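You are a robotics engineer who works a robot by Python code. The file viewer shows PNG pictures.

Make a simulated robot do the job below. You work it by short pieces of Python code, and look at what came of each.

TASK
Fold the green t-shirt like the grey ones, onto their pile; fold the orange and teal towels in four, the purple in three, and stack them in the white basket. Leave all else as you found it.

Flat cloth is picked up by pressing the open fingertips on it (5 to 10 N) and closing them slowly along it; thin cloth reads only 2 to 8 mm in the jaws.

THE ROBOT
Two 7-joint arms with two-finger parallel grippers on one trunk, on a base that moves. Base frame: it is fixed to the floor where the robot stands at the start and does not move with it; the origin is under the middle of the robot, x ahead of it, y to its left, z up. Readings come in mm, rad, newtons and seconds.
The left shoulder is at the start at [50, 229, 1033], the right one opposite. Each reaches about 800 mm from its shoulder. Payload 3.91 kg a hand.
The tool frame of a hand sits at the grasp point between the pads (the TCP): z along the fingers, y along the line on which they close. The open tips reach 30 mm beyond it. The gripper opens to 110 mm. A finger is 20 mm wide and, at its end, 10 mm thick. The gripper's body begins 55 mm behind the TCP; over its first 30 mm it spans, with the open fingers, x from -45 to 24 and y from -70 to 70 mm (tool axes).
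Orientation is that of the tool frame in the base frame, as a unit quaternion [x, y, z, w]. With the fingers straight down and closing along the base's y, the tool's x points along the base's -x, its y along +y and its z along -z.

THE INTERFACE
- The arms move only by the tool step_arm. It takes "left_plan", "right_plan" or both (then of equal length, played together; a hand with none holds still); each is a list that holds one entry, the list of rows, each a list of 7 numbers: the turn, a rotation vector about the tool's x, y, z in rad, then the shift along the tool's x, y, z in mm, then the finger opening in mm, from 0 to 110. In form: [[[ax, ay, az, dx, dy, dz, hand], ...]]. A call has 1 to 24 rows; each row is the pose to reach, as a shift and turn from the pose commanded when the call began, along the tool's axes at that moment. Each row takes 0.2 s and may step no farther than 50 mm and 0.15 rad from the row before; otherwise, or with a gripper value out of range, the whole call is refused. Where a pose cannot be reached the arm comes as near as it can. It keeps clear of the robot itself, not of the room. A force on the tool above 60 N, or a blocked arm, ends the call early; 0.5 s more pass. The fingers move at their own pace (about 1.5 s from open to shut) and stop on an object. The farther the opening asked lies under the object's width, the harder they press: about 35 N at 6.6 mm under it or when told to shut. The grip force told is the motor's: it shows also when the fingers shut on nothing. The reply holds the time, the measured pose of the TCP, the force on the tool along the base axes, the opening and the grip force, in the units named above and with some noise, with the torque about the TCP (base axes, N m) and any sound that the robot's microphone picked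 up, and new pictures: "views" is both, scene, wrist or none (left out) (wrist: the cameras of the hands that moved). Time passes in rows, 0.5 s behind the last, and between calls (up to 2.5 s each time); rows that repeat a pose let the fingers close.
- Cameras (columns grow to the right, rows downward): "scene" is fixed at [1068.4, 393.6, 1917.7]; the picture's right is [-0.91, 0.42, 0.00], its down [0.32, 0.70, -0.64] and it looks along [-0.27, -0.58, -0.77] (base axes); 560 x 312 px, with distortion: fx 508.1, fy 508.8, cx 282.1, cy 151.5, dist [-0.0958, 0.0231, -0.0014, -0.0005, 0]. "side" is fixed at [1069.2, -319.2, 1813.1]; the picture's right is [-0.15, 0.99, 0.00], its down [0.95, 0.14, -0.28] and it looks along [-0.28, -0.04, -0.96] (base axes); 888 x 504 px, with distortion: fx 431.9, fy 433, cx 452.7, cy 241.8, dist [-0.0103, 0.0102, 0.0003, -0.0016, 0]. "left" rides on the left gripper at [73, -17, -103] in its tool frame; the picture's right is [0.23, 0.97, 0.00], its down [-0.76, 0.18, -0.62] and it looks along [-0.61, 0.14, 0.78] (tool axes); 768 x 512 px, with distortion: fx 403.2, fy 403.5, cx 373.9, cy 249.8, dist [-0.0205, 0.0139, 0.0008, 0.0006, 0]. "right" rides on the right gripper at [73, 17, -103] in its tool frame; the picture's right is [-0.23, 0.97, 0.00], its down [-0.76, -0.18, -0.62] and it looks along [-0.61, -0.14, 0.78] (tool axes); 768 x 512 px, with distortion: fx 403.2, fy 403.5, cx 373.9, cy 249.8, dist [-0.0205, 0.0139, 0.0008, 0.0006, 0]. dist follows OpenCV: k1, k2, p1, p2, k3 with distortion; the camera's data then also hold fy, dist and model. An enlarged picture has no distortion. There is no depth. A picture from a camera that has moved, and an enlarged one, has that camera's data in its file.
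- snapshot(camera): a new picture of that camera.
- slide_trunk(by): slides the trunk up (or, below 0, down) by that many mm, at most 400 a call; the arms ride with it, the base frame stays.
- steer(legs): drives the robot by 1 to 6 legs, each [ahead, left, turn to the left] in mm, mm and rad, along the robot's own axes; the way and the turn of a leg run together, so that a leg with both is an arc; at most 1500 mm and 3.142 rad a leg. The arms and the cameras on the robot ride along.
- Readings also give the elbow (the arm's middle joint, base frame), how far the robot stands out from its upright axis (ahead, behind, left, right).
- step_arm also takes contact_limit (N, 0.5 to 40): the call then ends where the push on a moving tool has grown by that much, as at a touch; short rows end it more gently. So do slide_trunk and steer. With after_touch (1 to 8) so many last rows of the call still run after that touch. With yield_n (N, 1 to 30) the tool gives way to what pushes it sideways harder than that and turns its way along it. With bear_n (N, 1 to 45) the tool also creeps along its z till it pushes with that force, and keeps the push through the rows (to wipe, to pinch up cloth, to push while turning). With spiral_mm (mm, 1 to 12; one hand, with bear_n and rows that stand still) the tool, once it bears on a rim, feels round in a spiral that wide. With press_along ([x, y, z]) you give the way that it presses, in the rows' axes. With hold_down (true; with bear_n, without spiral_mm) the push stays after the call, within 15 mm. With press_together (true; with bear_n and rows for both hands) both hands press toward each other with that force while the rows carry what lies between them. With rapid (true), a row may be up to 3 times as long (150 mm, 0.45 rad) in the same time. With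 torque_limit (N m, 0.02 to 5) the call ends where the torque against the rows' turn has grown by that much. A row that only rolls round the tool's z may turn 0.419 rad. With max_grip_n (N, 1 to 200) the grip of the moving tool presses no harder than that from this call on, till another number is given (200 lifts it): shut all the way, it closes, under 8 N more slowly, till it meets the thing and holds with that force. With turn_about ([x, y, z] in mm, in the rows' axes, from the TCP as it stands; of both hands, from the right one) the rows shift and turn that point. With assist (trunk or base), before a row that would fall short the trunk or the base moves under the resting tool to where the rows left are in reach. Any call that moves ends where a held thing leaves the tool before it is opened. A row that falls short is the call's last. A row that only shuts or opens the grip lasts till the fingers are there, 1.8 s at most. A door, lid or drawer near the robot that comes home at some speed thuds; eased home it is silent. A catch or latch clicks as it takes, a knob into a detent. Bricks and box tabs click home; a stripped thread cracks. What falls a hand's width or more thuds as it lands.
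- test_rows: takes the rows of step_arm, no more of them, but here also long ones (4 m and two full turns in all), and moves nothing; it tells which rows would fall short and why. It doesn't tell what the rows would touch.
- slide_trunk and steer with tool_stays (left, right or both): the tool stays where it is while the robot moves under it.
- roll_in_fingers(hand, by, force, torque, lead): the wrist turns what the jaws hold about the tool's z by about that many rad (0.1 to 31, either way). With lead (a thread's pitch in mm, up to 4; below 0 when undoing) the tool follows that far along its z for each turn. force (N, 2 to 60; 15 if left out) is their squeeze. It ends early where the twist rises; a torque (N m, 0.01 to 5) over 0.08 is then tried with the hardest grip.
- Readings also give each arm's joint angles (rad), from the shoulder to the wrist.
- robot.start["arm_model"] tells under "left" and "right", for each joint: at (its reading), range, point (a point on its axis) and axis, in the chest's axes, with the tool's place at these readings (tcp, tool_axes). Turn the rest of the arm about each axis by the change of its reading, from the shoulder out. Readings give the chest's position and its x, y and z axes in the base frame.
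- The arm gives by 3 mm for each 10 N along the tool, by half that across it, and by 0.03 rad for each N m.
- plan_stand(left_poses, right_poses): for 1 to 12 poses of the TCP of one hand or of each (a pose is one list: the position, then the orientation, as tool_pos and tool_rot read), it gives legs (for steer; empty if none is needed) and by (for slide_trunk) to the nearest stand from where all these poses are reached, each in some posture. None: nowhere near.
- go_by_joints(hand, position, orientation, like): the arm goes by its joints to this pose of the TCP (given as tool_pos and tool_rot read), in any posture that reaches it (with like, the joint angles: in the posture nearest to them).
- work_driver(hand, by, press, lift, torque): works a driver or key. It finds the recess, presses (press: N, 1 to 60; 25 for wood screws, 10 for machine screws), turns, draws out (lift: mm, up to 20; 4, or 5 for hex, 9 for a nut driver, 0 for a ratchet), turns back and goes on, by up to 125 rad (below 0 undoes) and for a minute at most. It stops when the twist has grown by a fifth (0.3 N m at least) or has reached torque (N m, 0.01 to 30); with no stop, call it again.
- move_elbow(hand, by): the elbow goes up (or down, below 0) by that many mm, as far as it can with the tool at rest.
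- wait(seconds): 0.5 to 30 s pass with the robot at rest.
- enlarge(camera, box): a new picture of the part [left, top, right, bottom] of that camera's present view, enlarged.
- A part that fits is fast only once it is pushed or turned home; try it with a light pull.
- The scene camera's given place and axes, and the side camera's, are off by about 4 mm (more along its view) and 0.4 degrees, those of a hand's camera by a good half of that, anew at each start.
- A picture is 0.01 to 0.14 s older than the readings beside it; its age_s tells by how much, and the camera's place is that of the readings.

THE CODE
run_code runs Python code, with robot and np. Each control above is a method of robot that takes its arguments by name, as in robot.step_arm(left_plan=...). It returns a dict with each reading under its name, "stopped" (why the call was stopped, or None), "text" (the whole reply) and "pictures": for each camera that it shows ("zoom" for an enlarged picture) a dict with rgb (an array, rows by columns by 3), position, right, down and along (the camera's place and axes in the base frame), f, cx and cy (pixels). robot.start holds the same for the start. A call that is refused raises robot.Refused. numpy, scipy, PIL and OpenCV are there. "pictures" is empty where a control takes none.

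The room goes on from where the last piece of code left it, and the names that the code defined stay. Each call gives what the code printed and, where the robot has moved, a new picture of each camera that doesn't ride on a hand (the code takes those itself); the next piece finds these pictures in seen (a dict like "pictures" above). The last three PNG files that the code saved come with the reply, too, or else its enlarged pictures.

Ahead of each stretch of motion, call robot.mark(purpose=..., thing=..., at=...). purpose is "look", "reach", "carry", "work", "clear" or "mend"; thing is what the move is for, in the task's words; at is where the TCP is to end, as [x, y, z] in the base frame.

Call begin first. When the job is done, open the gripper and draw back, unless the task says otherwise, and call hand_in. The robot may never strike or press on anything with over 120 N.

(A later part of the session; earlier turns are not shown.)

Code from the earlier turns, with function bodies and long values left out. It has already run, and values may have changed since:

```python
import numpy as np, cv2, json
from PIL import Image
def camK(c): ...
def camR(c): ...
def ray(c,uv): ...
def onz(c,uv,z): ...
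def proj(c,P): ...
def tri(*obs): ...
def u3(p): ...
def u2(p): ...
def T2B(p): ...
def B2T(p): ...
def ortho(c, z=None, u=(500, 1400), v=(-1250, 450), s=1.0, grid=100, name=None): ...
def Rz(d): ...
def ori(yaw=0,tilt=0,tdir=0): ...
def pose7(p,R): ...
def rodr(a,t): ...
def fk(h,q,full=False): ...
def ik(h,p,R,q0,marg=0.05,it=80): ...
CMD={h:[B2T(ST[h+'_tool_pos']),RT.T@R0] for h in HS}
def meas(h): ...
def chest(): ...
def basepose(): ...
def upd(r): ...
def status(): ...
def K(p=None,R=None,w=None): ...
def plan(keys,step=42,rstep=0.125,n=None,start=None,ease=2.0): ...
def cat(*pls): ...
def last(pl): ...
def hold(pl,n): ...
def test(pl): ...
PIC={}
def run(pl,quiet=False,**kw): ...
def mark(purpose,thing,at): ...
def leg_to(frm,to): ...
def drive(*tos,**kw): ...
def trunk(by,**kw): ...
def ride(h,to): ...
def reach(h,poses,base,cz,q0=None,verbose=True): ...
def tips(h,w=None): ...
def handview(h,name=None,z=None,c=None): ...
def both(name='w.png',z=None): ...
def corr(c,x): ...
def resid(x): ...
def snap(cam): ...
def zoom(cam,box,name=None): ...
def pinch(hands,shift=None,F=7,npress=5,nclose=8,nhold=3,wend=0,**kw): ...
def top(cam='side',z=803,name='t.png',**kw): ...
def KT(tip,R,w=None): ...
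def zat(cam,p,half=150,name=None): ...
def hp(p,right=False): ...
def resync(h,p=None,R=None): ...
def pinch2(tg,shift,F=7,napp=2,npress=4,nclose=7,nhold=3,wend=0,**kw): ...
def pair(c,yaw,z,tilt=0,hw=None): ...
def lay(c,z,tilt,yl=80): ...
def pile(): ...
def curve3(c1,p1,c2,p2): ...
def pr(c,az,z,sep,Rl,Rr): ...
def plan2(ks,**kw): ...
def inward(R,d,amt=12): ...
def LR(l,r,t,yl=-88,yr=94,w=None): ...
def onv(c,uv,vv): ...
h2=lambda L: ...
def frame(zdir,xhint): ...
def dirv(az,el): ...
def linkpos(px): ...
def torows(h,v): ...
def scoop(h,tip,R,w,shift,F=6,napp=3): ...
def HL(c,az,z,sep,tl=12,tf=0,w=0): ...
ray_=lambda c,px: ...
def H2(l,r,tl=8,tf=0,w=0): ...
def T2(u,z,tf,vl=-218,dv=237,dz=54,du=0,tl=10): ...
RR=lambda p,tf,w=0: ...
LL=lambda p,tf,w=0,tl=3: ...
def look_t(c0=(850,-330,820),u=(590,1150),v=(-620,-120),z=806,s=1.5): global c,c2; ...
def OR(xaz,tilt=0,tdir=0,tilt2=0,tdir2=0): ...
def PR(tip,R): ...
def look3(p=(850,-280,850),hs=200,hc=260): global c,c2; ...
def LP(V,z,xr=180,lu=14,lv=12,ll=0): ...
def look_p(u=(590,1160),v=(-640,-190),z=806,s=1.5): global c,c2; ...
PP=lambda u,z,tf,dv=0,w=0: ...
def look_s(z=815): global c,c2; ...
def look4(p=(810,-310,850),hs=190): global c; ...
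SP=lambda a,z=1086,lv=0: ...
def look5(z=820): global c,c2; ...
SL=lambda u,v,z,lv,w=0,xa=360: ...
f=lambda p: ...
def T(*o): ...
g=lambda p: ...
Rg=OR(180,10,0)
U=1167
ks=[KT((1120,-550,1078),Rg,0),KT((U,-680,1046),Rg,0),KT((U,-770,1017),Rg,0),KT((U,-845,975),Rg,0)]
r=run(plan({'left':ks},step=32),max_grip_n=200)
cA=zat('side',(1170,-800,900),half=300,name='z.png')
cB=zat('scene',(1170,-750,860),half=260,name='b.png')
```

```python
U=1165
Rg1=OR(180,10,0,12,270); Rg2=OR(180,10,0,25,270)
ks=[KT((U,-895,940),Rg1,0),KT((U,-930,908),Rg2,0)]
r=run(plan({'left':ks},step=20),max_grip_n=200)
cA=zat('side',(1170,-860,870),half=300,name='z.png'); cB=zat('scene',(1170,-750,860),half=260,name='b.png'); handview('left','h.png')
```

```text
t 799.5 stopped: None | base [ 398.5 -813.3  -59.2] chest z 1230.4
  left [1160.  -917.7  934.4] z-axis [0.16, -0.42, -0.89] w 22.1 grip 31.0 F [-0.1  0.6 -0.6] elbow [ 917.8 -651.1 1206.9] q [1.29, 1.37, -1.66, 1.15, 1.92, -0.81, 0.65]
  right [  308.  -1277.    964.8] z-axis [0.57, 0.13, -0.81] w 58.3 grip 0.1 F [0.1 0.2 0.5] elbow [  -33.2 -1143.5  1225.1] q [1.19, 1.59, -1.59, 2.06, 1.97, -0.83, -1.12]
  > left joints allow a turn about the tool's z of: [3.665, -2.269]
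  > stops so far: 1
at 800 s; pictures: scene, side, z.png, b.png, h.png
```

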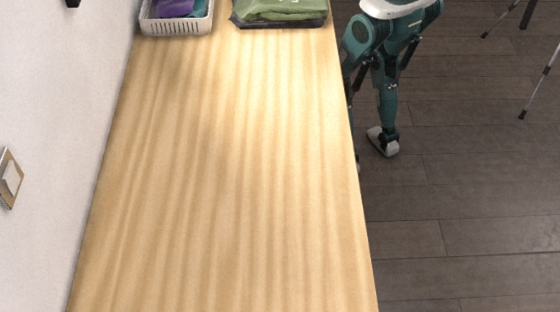

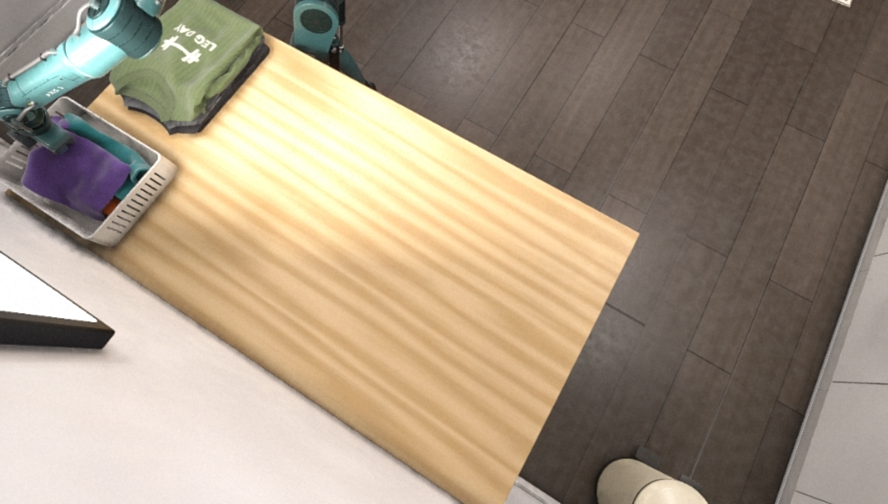

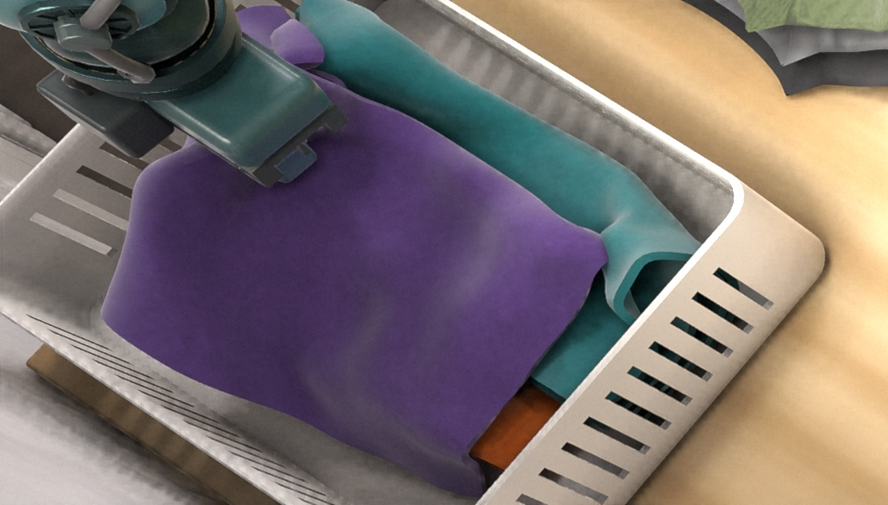

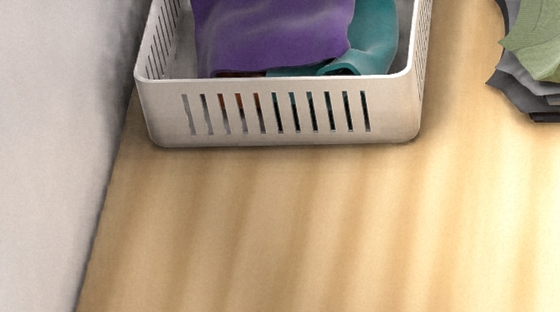

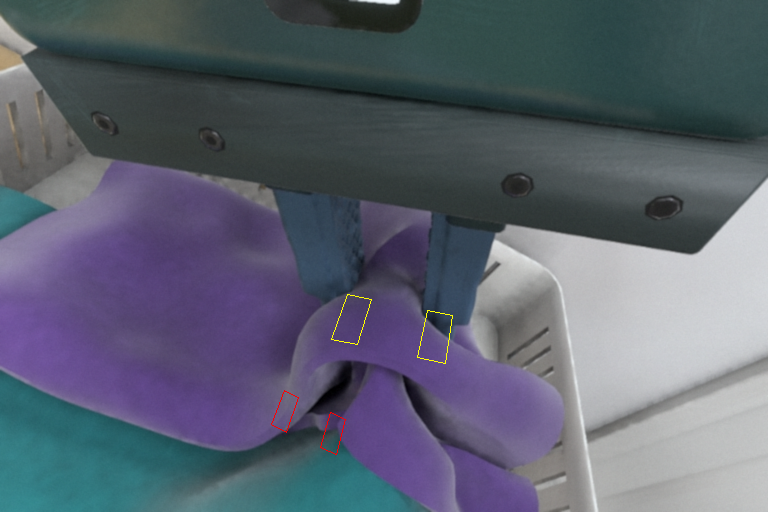

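```python
Rg3=OR(180,10,0,14,270)
ks=[KT((U,-929,880),Rg2,0),KT((U,-925,856),Rg3,0)]
r=run(plan({'left':ks},step=14),max_grip_n=200)
cA=zat('side',(1170,-900,860),half=300,name='z.png'); handview('left','h.png')
```

```text
t 801.3 stopped: None | base [ 397.8 -813.4  -59.2] chest z 1228.4
  left [1160.  -920.2  888.6] z-axis [0.17, -0.25, -0.95] w 21.4 grip 29.1 F [ 0.6 -2.3  6.6] elbow [ 925.5 -688.2 1194. ] q [1.31, 1.25, -1.78, 1.05, 1.8, -0.82, 0.77]
  right [  307.4 -1277.2   964.7] z-axis [0.57, 0.13, -0.81] w 58.3 grip 0.1 F [0.2 0.1 0.7] elbow [  -33.5 -1142.7  1223. ] q [1.2, 1.59, -1.59, 2.06, 1.97, -0.83, -1.12]
  > left joints allow a turn about the tool's z of: [3.665, -2.269]
  > stops so far: 1
at 802 s; pictures: scene, side, z.png, h.png
```

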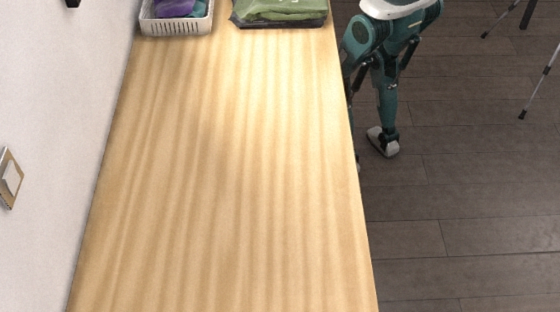

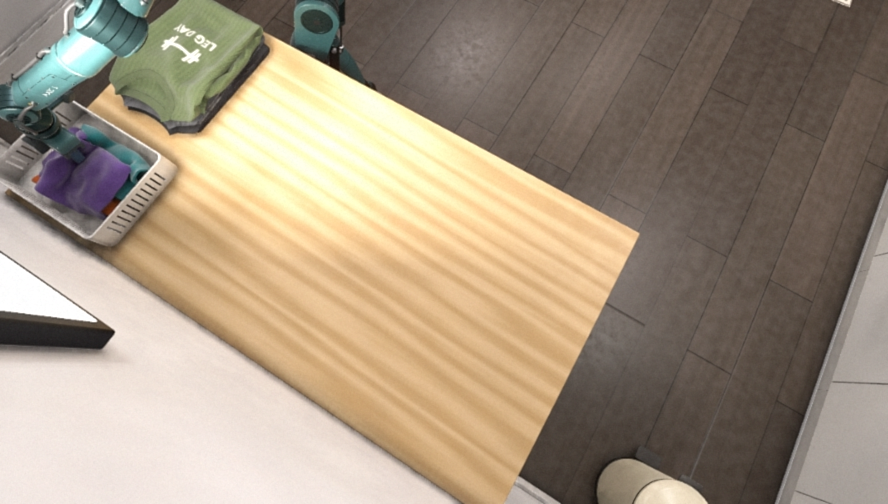

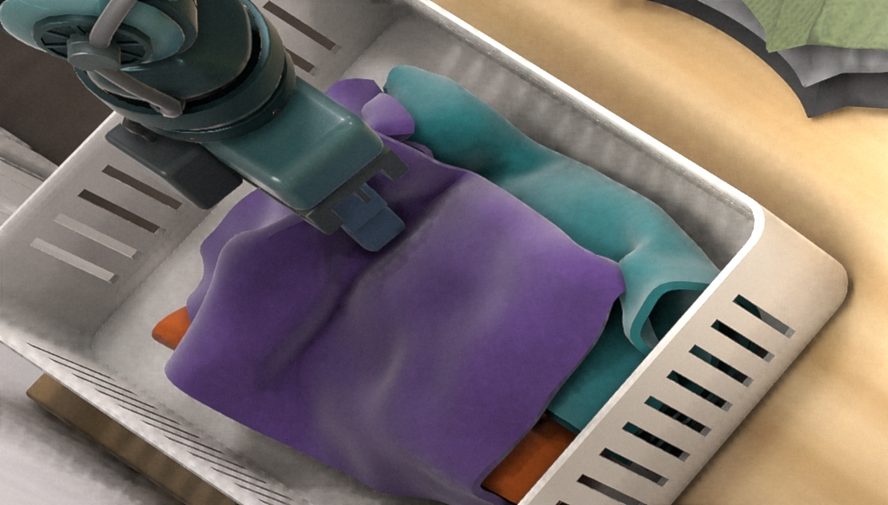

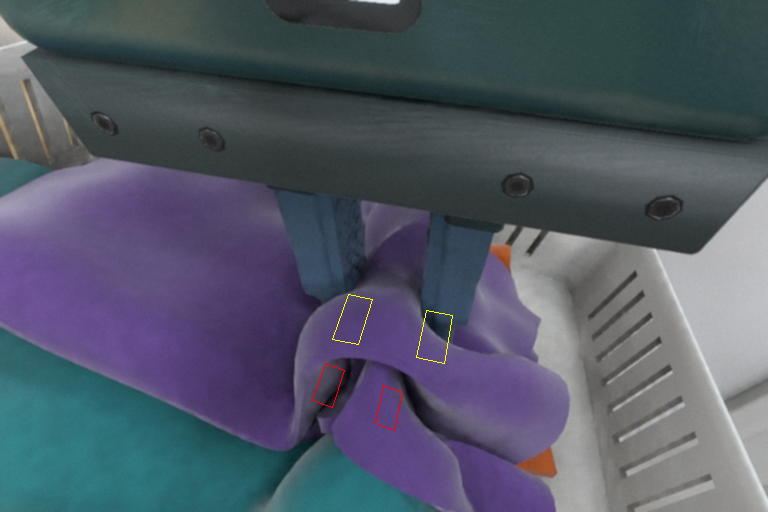

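```python
mark('work','teal and purple towels',(1160,-958,879))
rows=[]
for w,z,tl in ((24,859,12),(30,857,9),(37,855,6),(44,853,4),(51,851,2),(58,850,0),(65,849,0),(71,849,0),(77,849,0),(77,849,0)):
    R=OR(180,10,0,tl,270) if tl else Rg
    v=-917-3*(w-21)/56-w/2
    rows.append((np.array([U,v,z])-30*R[:,2],R,w))
r=run({'left':rows})
cA=zat('side',(1170,-900,860),half=300,name='z.png'); handview('left','h.png')
```

```text
t 803.6 stopped: None | base [ 397.6 -812.9  -59.2] chest z 1228.4
  left [1160.1 -954.2  876.6] z-axis [0.18, 0.02, -0.98] w 77.4 grip 0.6 F [0.2 2.6 6.4] elbow [ 926.5 -768.1 1181.2] q [1.35, 0.98, -1.85, 0.82, 1.64, -1.05, 0.9]
  right [  307.3 -1277.    965.1] z-axis [0.57, 0.13, -0.81] w 58.3 grip 0.0 F [ 0.2 -0.   0.6] elbow [  -33.5 -1142.7  1223. ] q [1.2, 1.59, -1.59, 2.06, 1.97, -0.83, -1.12]
  > left joints allow a turn about the tool's z of: [3.84, -2.094]
  > stops so far: 1
at 804 s; pictures: scene, side, z.png, h.png
```

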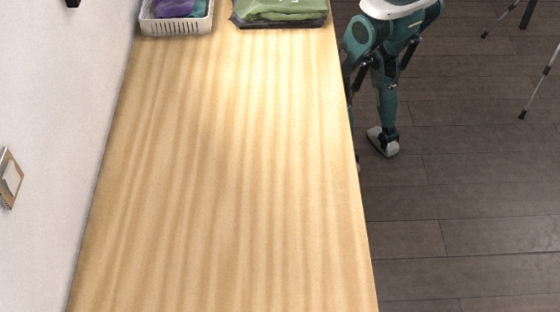

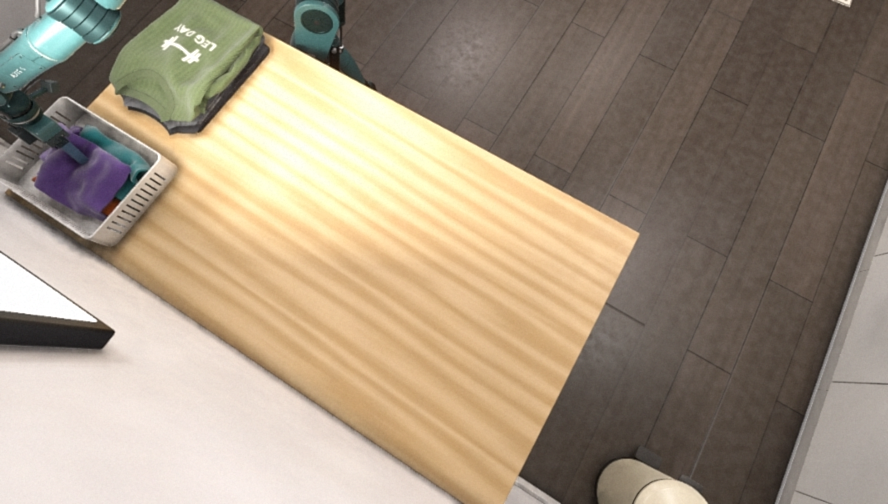

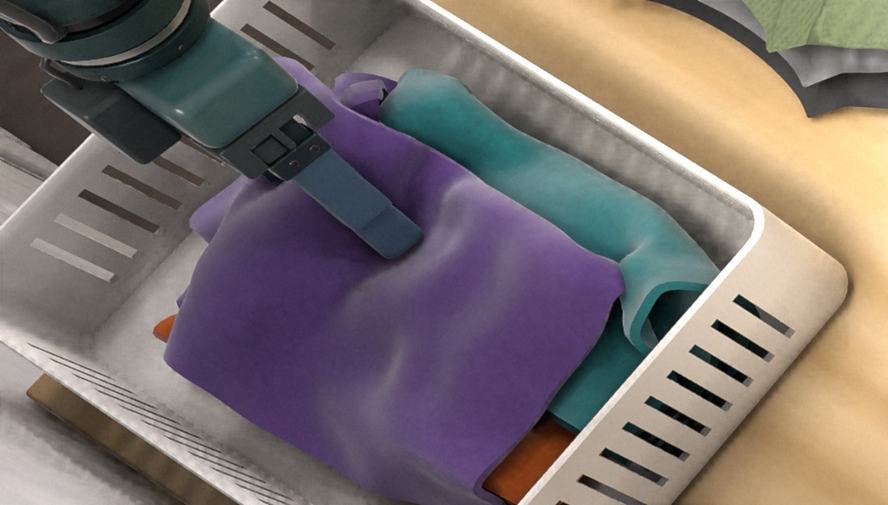

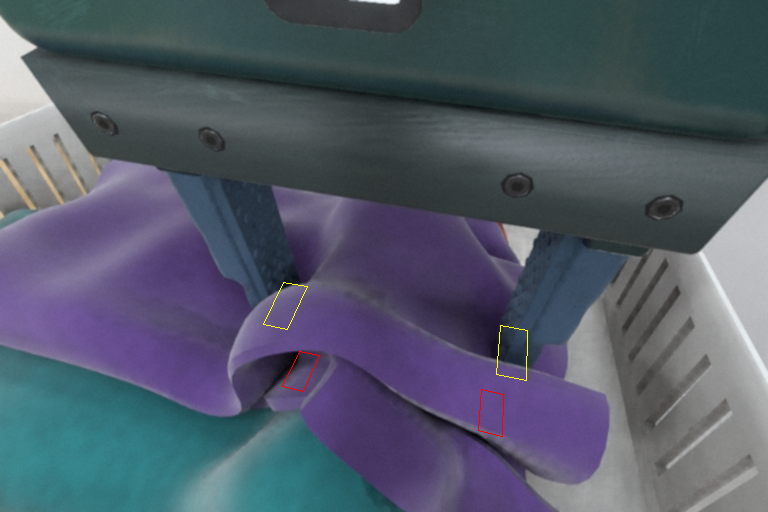

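```python
mark('clear','teal and purple towels',(1125,-975,1000))
r=run(plan({'left':[KT((U-6,-958,895),Rg,77),KT((1130,-975,970),Rg,77)]}))
cA=zat('side',(1170,-900,860),half=300,name='z.png'); handview('left','h.png',z=850)
Image.fromarray(ortho(cA,z=855,u=(1020,1330),v=(-1100,-700),s=2.2,grid=50)).save('k.png')
```

```text
t 805.2 stopped: None | base [ 398.2 -813.2  -59.2] chest z 1228.9
  left [1124.3 -976.1  997.4] z-axis [0.17, -0.01, -0.99] w 77.2 grip 0.0 F [0.3 0.  0.5] elbow [ 930.5 -726.3 1235. ] q [1.65, 1.14, -1.85, 1.18, 1.54, -1.31, 1.1]
  right [  307.8 -1277.2   965. ] z-axis [0.57, 0.13, -0.81] w 58.3 grip 0.0 F [0.1 0.1 0.6] elbow [  -33.2 -1143.5  1224. ] q [1.2, 1.59, -1.59, 2.06, 1.97, -0.83, -1.12]
  > left joints allow a turn about the tool's z of: [4.014, -1.92]
  > stops so far: 1
at 805 s; pictures: scene, side, z.png, h.png, k.png
```

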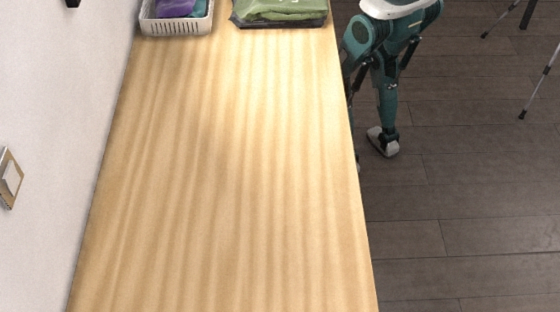

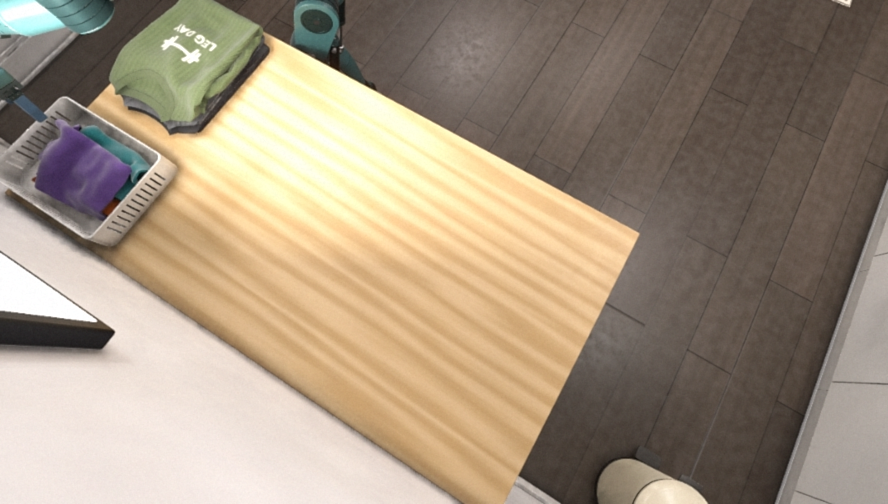

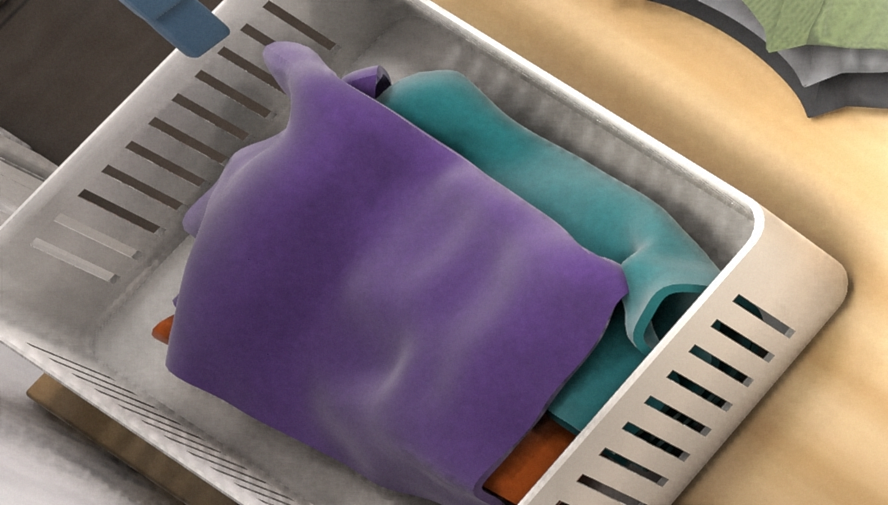

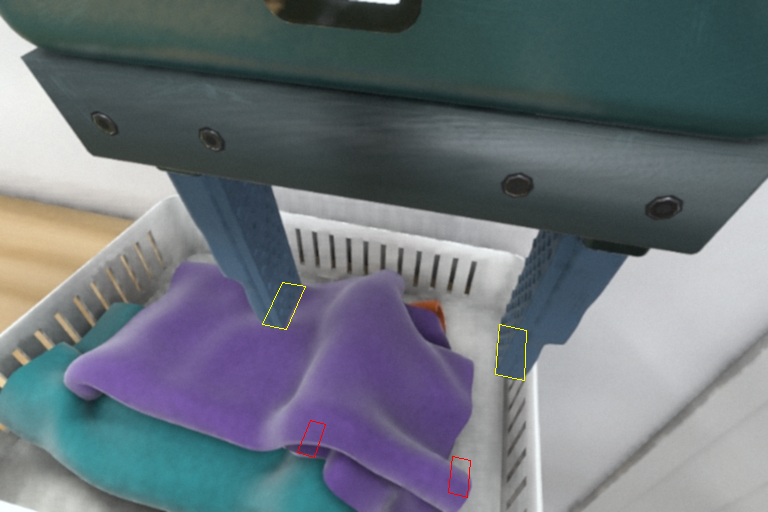

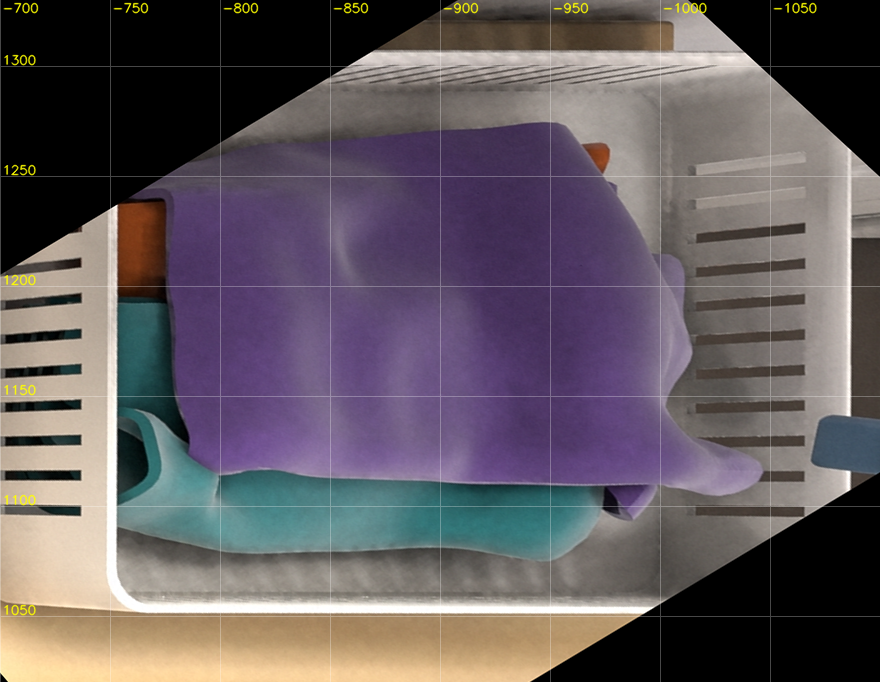

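```python
cH=PIC['left']
cC=robot.enlarge(camera='left',box=[200,0,590,260])['pictures']['zoom']
im=np.ascontiguousarray(cC['rgb'][::-1,::-1]).astype(float); Image.fromarray((255*(im/255)**0.8).astype(np.uint8)).resize((1152,768),Image.LANCZOS).save('c.png')
cA=zat('side',(1175,-985,855),half=170)
im=cA['rgb'].astype(float); Image.fromarray((255*(im/255)**0.7).astype(np.uint8)).save('a.png')
```

```text
at 805 s; pictures: c.png, a.png
```

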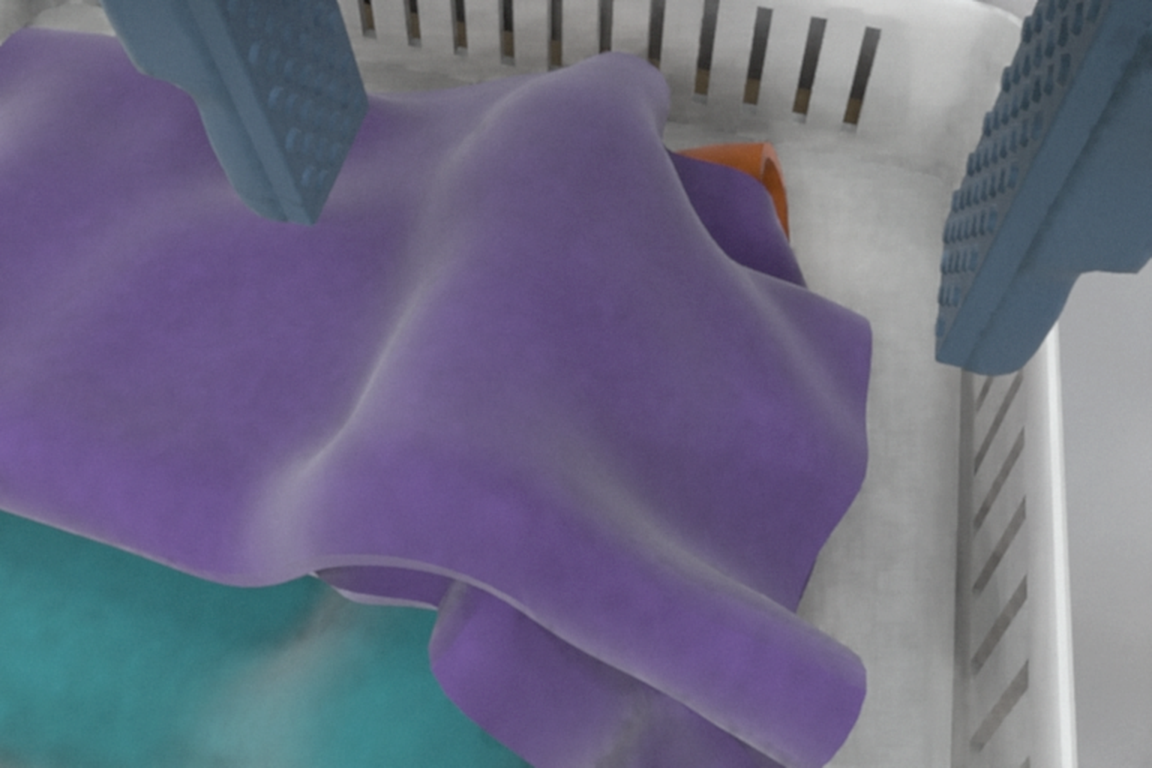

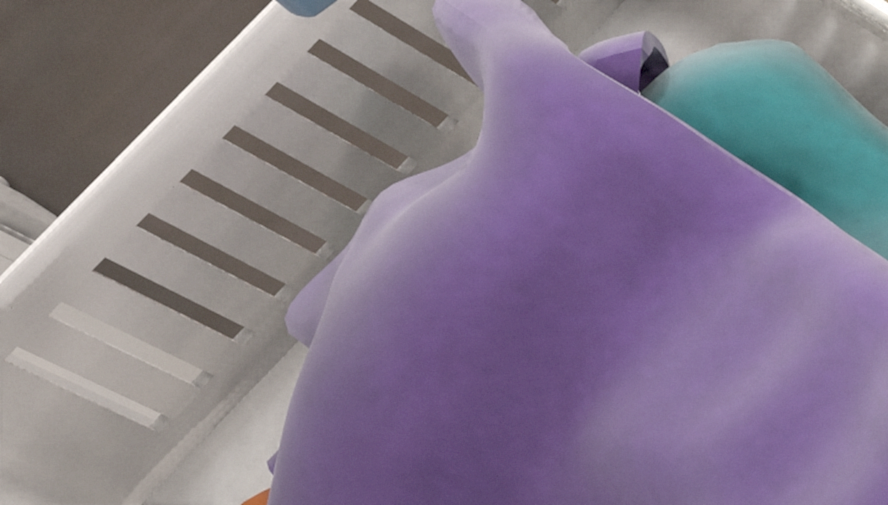

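```python
Rt=OR(180,4,0,6,90)
mark('mend','teal towel',(1090,-985,850))
pl=plan({'left':[KT((1092,-985,915),Rt,58)]})
r=test(pl)
if 'every row' in r['text']:
    run(pl)
    handview('left','h.png',z=820); cH2=PIC['left']
    cD=robot.enlarge(camera='left',box=[170,0,620,300])['pictures']['zoom']
    im=np.ascontiguousarray(cD['rgb'][::-1,::-1]).astype(float); Image.fromarray((255*(im/255)**0.8).astype(np.uint8)).resize((1152,768),Image.LANCZOS).save('c.png')
```

```text
test(4 rows): every row is in reach
t 806.6 stopped: None | base [ 398.5 -813.5  -59.2] chest z 1230.1
  left [1090.4 -987.1  944.1] z-axis [0.07, 0.11, -0.99] w 57.6 grip 0.1 F [0.4 0.1 0.5] elbow [ 930.8 -760.6 1221.1] q [1.56, 1.02, -1.9, 1.12, 1.61, -1.33, 1.13]
  right [  307.8 -1277.1   964.9] z-axis [0.57, 0.13, -0.81] w 58.3 grip 0.1 F [0.1 0.2 0.5] elbow [  -33.  -1143.5  1225.1] q [1.2, 1.59, -1.59, 2.06, 1.97, -0.83, -1.12]
  > left joints allow a turn about the tool's z of: [4.014, -1.745]
  > stops so far: 1
at 807 s; pictures: scene, side, h.png, c.png
```

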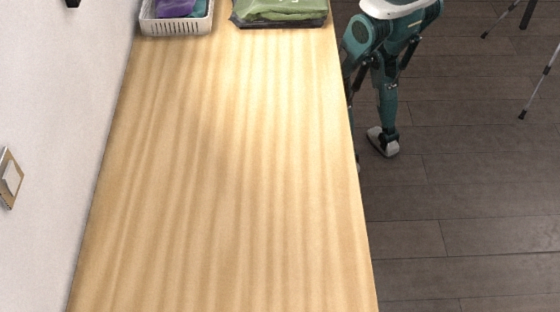

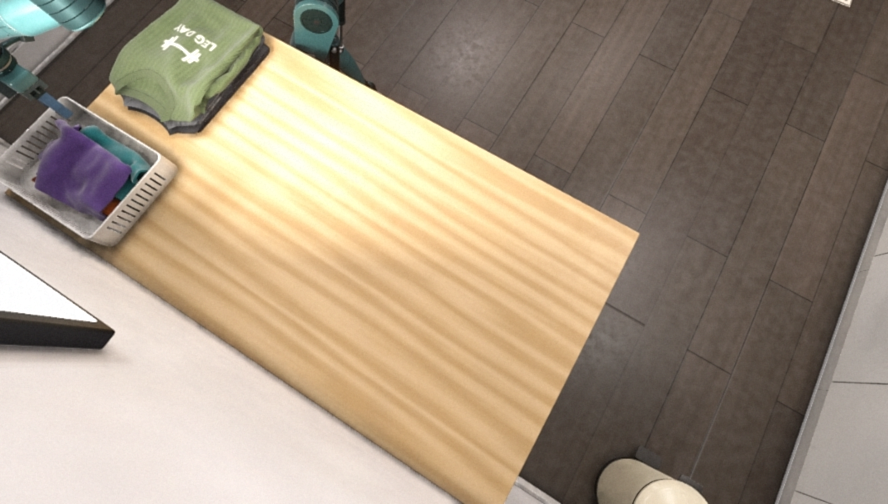

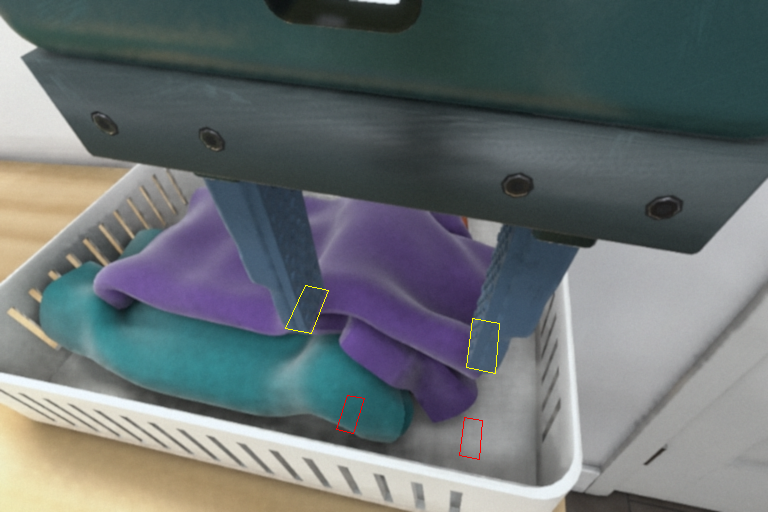

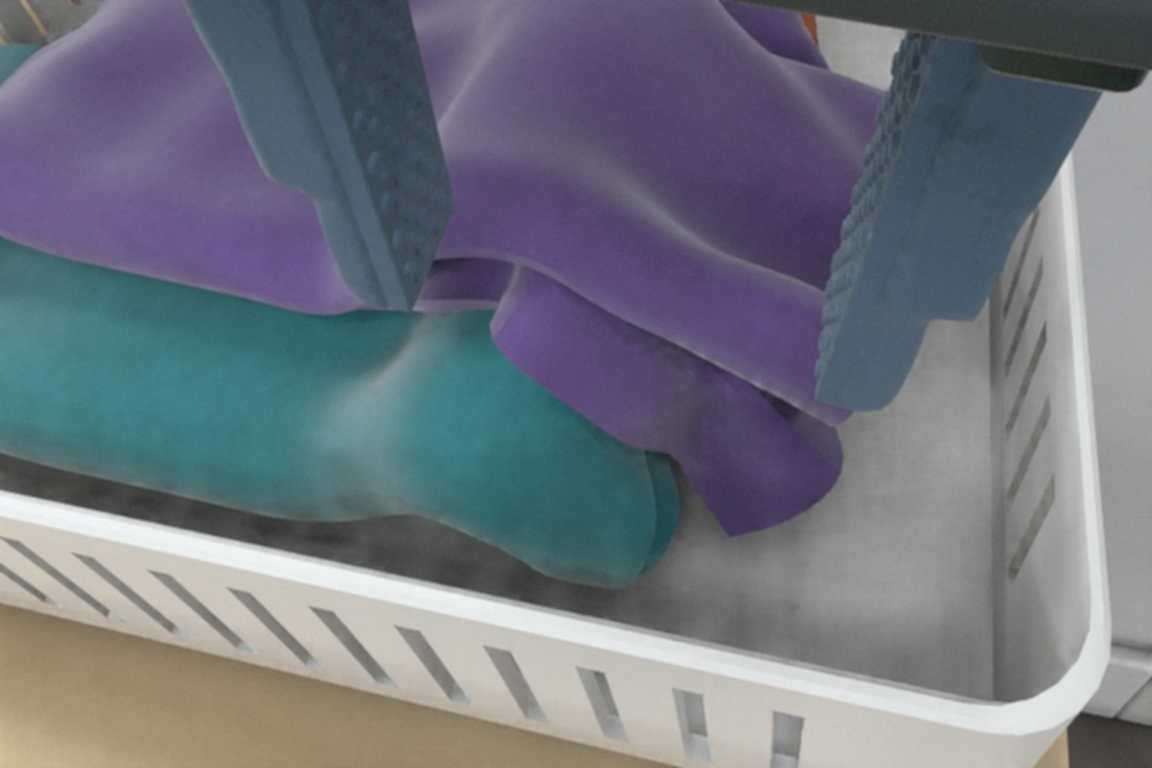

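```python
print('teal corner',T((cA,(775,42)),(cD,g((636,585)))))
print('teal end top',T((cA,(672,68)),(cD,g((652,455)))))
print('purple bottom corner',T((cA,(645,35)),(cD,g((730,535)))))
print('N',T((cA,(445,5)),(cC,g((862,690)))))
print('P3',T((cA,(292,332)),(cC,g((870,322)))))
print('F',T((cA,(272,465)),(cC,g((762,185)))))
cF=zat('side',(1170,-900,860),half=300)
print('hump far end',T((cF,(168,372)),(cC,g((640,60)))))
print('orange corner',T((cF,(153,328)),(cC,g((766,145)))))
print('floor/right wall',[np.round(B2T(onz(cD,g(p),804))) for p in ((995,690),(990,320))],[np.round(B2T(onz(cC,g(p),804))) for p in ((950,760),(957,400))])
print('rim inner right',[np.round(B2T(onz(cD,g(p),878))) for p in ((1090,620),(1060,250))],'rim inner near',[np.round(B2T(onz(cD,g(p),878))) for p in ((950,700),(300,550))])
print('floor/far wall',[np.round(B2T(onz(cC,g(p),804))) for p in ((900,165),(500,85))])
print('teal left end',[np.round(B2T(onz(cH2,hp((42,300)),z))) for z in (820,835)])
```

```text
teal corner (array([1078., -981.,  831.]), [1.3, 1.3])
teal end top (array([1099., -981.,  847.]), [0.1, 0.1])
purple bottom corner (array([1092., -999.,  842.]), [3.4, 3.4])
N (array([ 1117., -1023.,   871.]), [0.2, 0.2])
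P3 (array([ 1215., -1022.,   839.]), [0.1, 0.1])
F (array([1247., -990.,  845.]), [0.1, 0.1])
hump far end (array([1274., -950.,  857.]), [0.9, 0.9])
orange corner (array([1263., -989.,  844.]), [0.6, 0.6])
floor/right wall [array([ 1082., -1053.,   804.]), array([ 1171., -1053.,   804.])] [array([ 1134., -1052.,   804.]), array([ 1222., -1051.,   804.])]
rim inner right [array([ 1072., -1054.,   878.]), array([ 1138., -1053.,   878.])] rim inner near [array([ 1057., -1035.,   878.]), array([1058., -934.,  878.])]
floor/far wall [array([ 1303., -1031.,   804.]), array([1303., -897.,  804.])]
teal left end [array([1132., -685.,  820.]), array([1124., -708.,  835.])]
at 807 s; pictures: 1259_zoom.png
```

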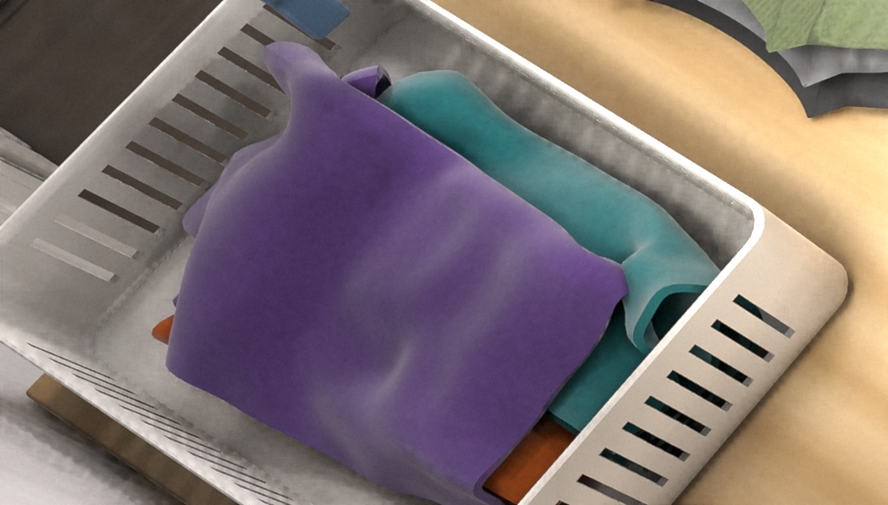

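```python
Rt=OR(180,4,0)
P0=np.array([1094,-963,823.])
mark('mend','teal towel',P0+[0,-36,27])
run(plan({'left':[KT((1093,-968,880),Rt,8),KT(P0+[0,0,25],Rt,0),KT(P0,Rt,0)]},step=25),quiet=True)
status()
p=CMD['left'][0]
rows=[(p,Rt,0)]*3+[(p+[0,-6*k,0],Rt,0) for k in range(1,7)]+[(p+[0,-36,0],Rt,0)]
r=run({'left':rows},bear_n=3.5)
handview('left','h.png',z=815); cF=zat('side',(1170,-900,860),half=300,name='z.png')
```

```text
t 808.6 stopped: None | base [ 397.7 -813.2  -59.2] chest z 1230.3
  left [1091.9 -963.2  854.9] z-axis [0.08, -0.0, -1.0] w 0.0 grip 26.6 F [-0.7  0.7  5.5] elbow [ 928.3 -744.5 1184.9] q [1.33, 1.06, -1.87, 1.09, 1.63, -1.03, 1.08]
  right [  307.3 -1277.1   965. ] z-axis [0.57, 0.13, -0.81] w 58.3 grip 0.1 F [0.1 0.2 0.5] elbow [  -33.  -1143.5  1225.1] q [1.2, 1.59, -1.59, 2.06, 1.97, -0.83, -1.12]
  > left joints allow a turn about the tool's z of: [4.014, -1.92]
  > stops so far: 1
t 810.9 stopped: None | base [ 398.2 -813.5  -59.2] chest z 1230.2
  left [1091.9 -997.8  852.4] z-axis [0.08, 0.0, -1.0] w 0.0 grip 26.5 F [0.  0.2 0.8] elbow [ 924.6 -777.3 1175.9] q [1.32, 0.95, -1.84, 0.97, 1.65, -1.06, 1.07]
  right [  307.7 -1277.2   965. ] z-axis [0.57, 0.13, -0.81] w 58.3 grip 0.0 F [0.1 0.2 0.5] elbow [  -33.  -1143.5  1225.1] q [1.2, 1.59, -1.59, 2.06, 1.97, -0.83, -1.12]
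  > left joints allow a turn about the tool's z of: [4.014, -1.92]
  > stops so far: 1
at 811 s; pictures: scene, side, h.png, z.png
```

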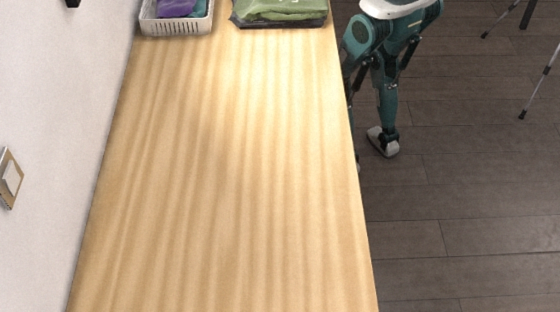

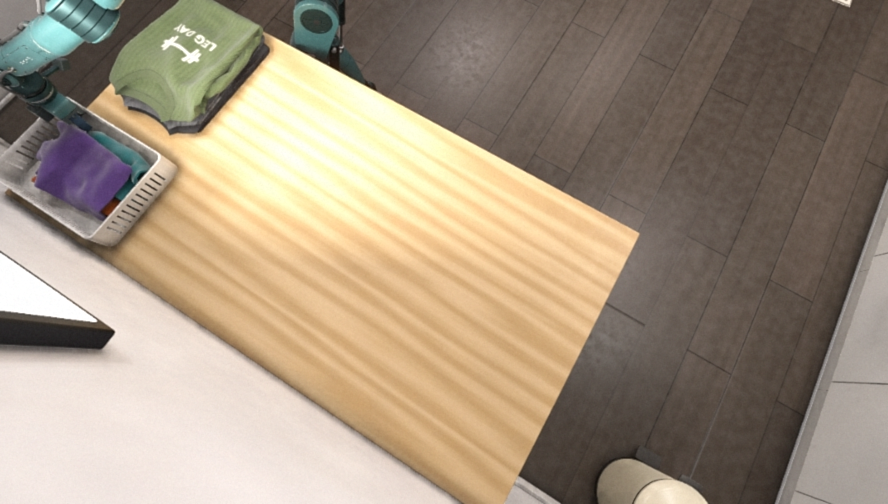

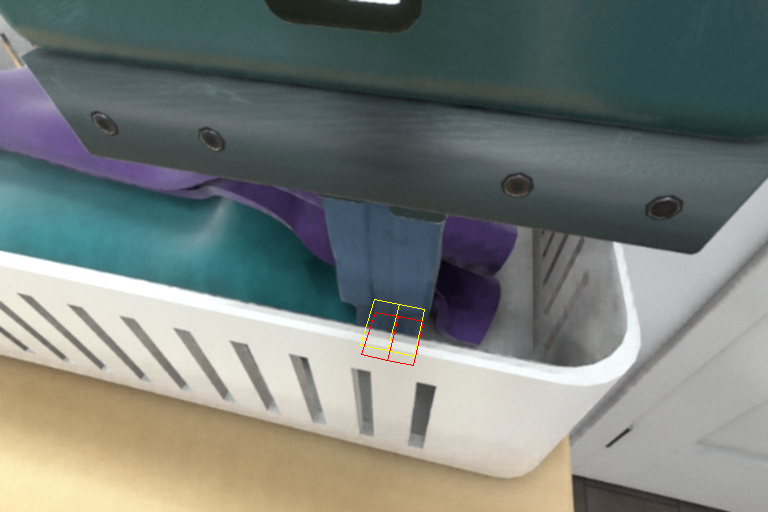

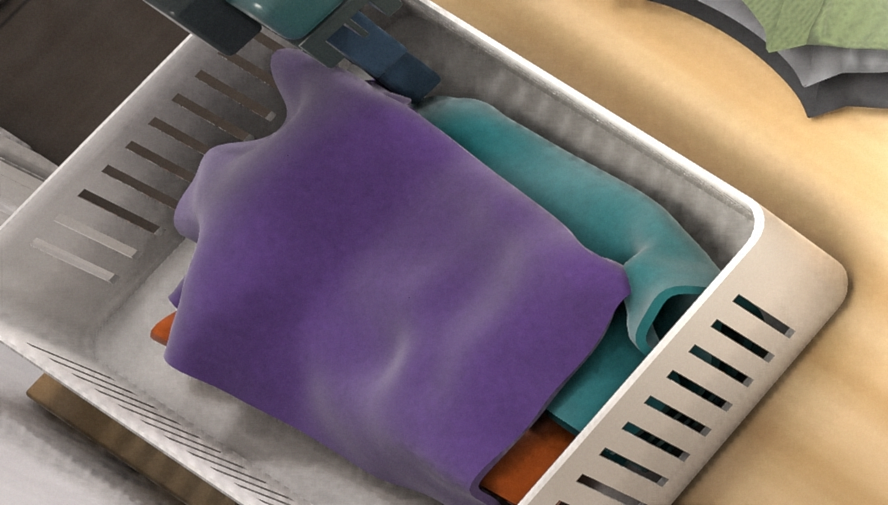

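```python
mark('mend','purple towel',(1130,-1000,960))
Rq=OR(180,8,0,6,270)
run(plan({'left':[KT((1092,-1002,880),Rt,0),KT((1125,-1005,935),Rq,0)]}))
handview('left','h.png',z=840); cH2=PIC['left']
cD=robot.enlarge(camera='left',box=[200,0,650,300])['pictures']['zoom']
im=np.ascontiguousarray(cD['rgb'][::-1,::-1]).astype(float); Image.fromarray((255*(im/255)**0.8).astype(np.uint8)).resize((1152,768),Image.LANCZOS).save('c.png')
cF=zat('side',(1170,-900,860),half=300,name='z.png')
```

```text
t 812.3 stopped: None | base [ 398.2 -813.5  -59.2] chest z 1230.2
  left [ 1121.4 -1002.4   964.6] z-axis [0.14, -0.1, -0.99] w 0.0 grip 26.6 F [0.2 0.1 0.3] elbow [ 930.9 -740.  1216.1] q [1.51, 1.09, -1.75, 1.11, 1.58, -1.19, 1.06]
  right [  307.8 -1277.2   965. ] z-axis [0.57, 0.13, -0.81] w 58.3 grip 0.1 F [0.1 0.1 0.5] elbow [  -33.  -1143.5  1225.1] q [1.2, 1.59, -1.59, 2.06, 1.97, -0.83, -1.12]
  > left joints allow a turn about the tool's z of: [4.014, -1.92]
  > stops so far: 1
at 812 s; pictures: scene, side, h.png, c.png, z.png
```

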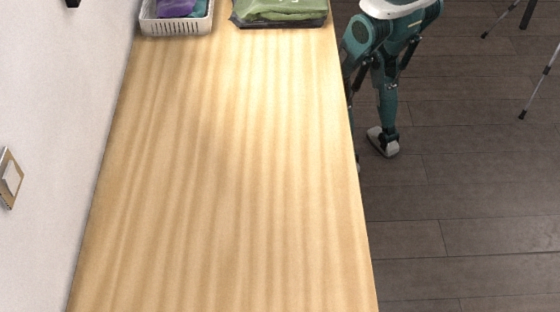

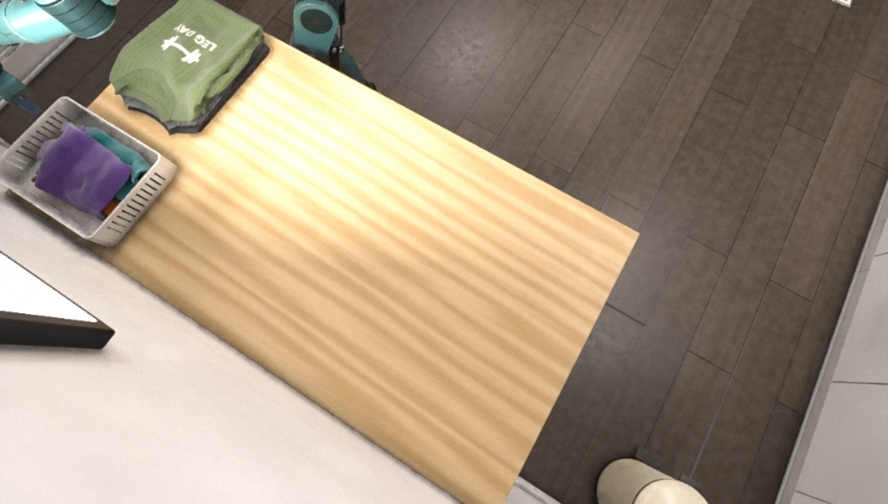

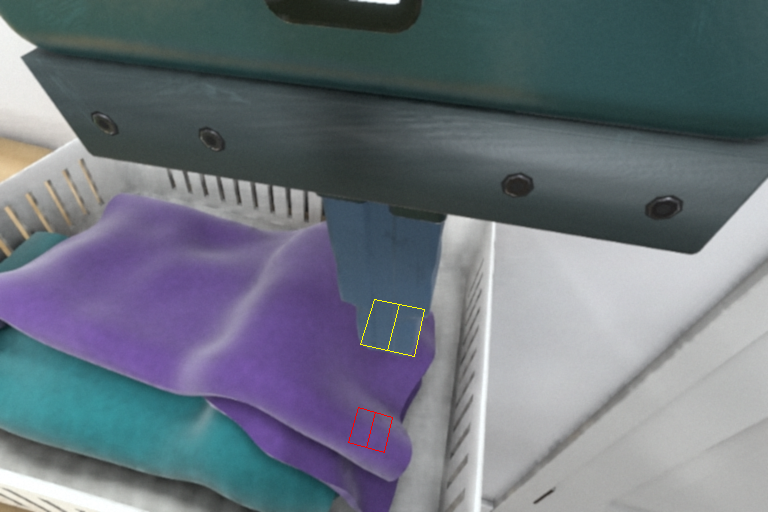

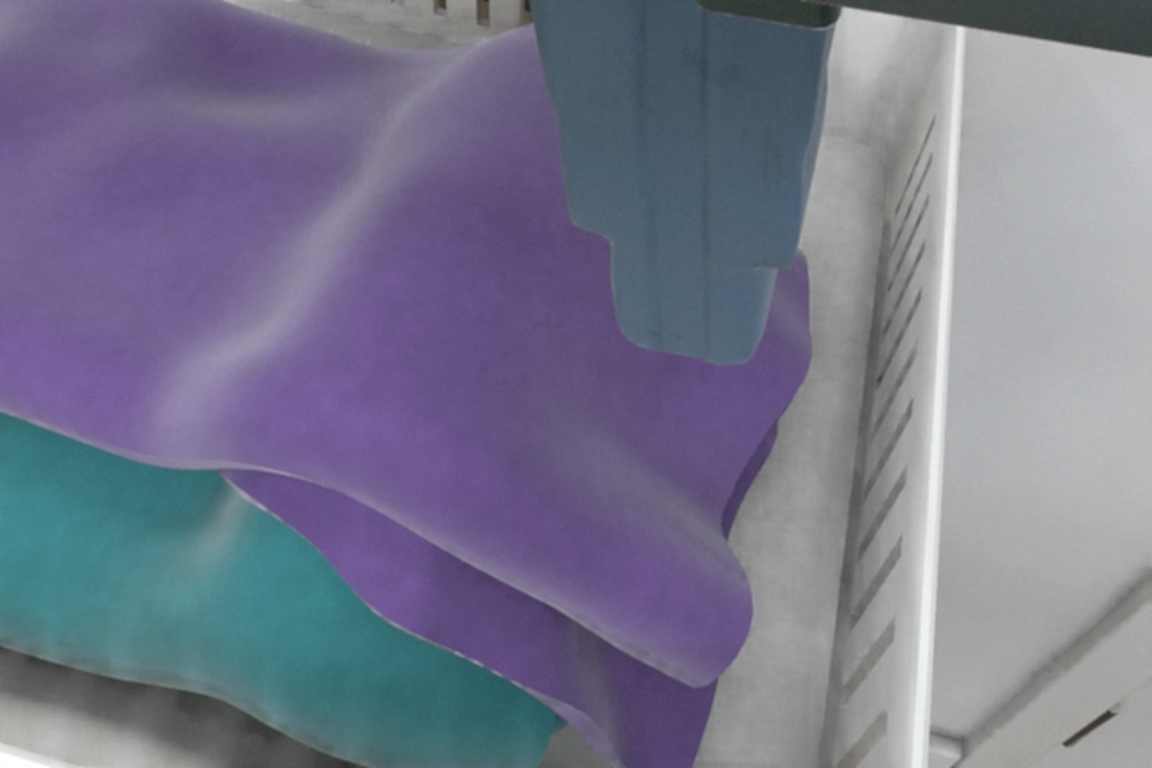

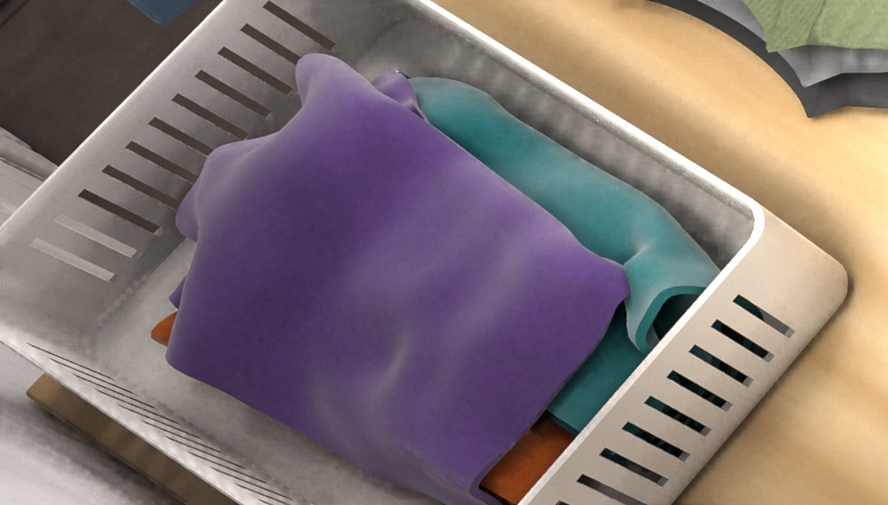

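```python
cA=zat('side',(1175,-985,855),half=170)
im=cA['rgb'].astype(float); Image.fromarray((255*(im/255)**0.7).astype(np.uint8)).save('a.png')
cG=zat('side',(1200,-800,850),half=200)
im=cG['rgb'].astype(float); Image.fromarray((255*(im/255)**0.7).astype(np.uint8)).save('b.png')
print('P3',T((cF,(180,228)),(cD,g((803,252)))))
print('A',T((cF,(215,148)),(cD,g((808,365)))))
print('N',T((cF,(322,54)),(cD,g((700,686)))))
print('teal end',T((cF,(415,82)),(cD,g((562,720)))))
print('purple far-left',[np.round(B2T(onz(cH2,hp((120,194)),z))) for z in (812,825,840)])
print('purple near-left',T((cF,(625,270)),(cH2,hp((-5,300)))))
Image.fromarray(np.hstack([ortho(cF,z=850,u=(1030,1320),v=(-1080,-720),s=2,grid=50),ortho(cH2,z=850,u=(1030,1320),v=(-1080,-720),s=2,grid=50)])).save('k.png')
```

```text
P3 (array([ 1217., -1026.,   839.]), [0.4, 0.4])
A (array([ 1174., -1031.,   851.]), [0.7, 0.7])
N (array([ 1102., -1022.,   850.]), [2.2, 2.2])
teal end (array([1092., -996.,  827.]), [1.9, 1.9])
purple far-left [array([1283., -729.,  812.]), array([1270., -744.,  825.]), array([1255., -761.,  840.])]
purple near-left (array([1122., -791.,  863.]), [6.9, 6.9])
at 812 s; pictures: a.png, b.png, k.png
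```

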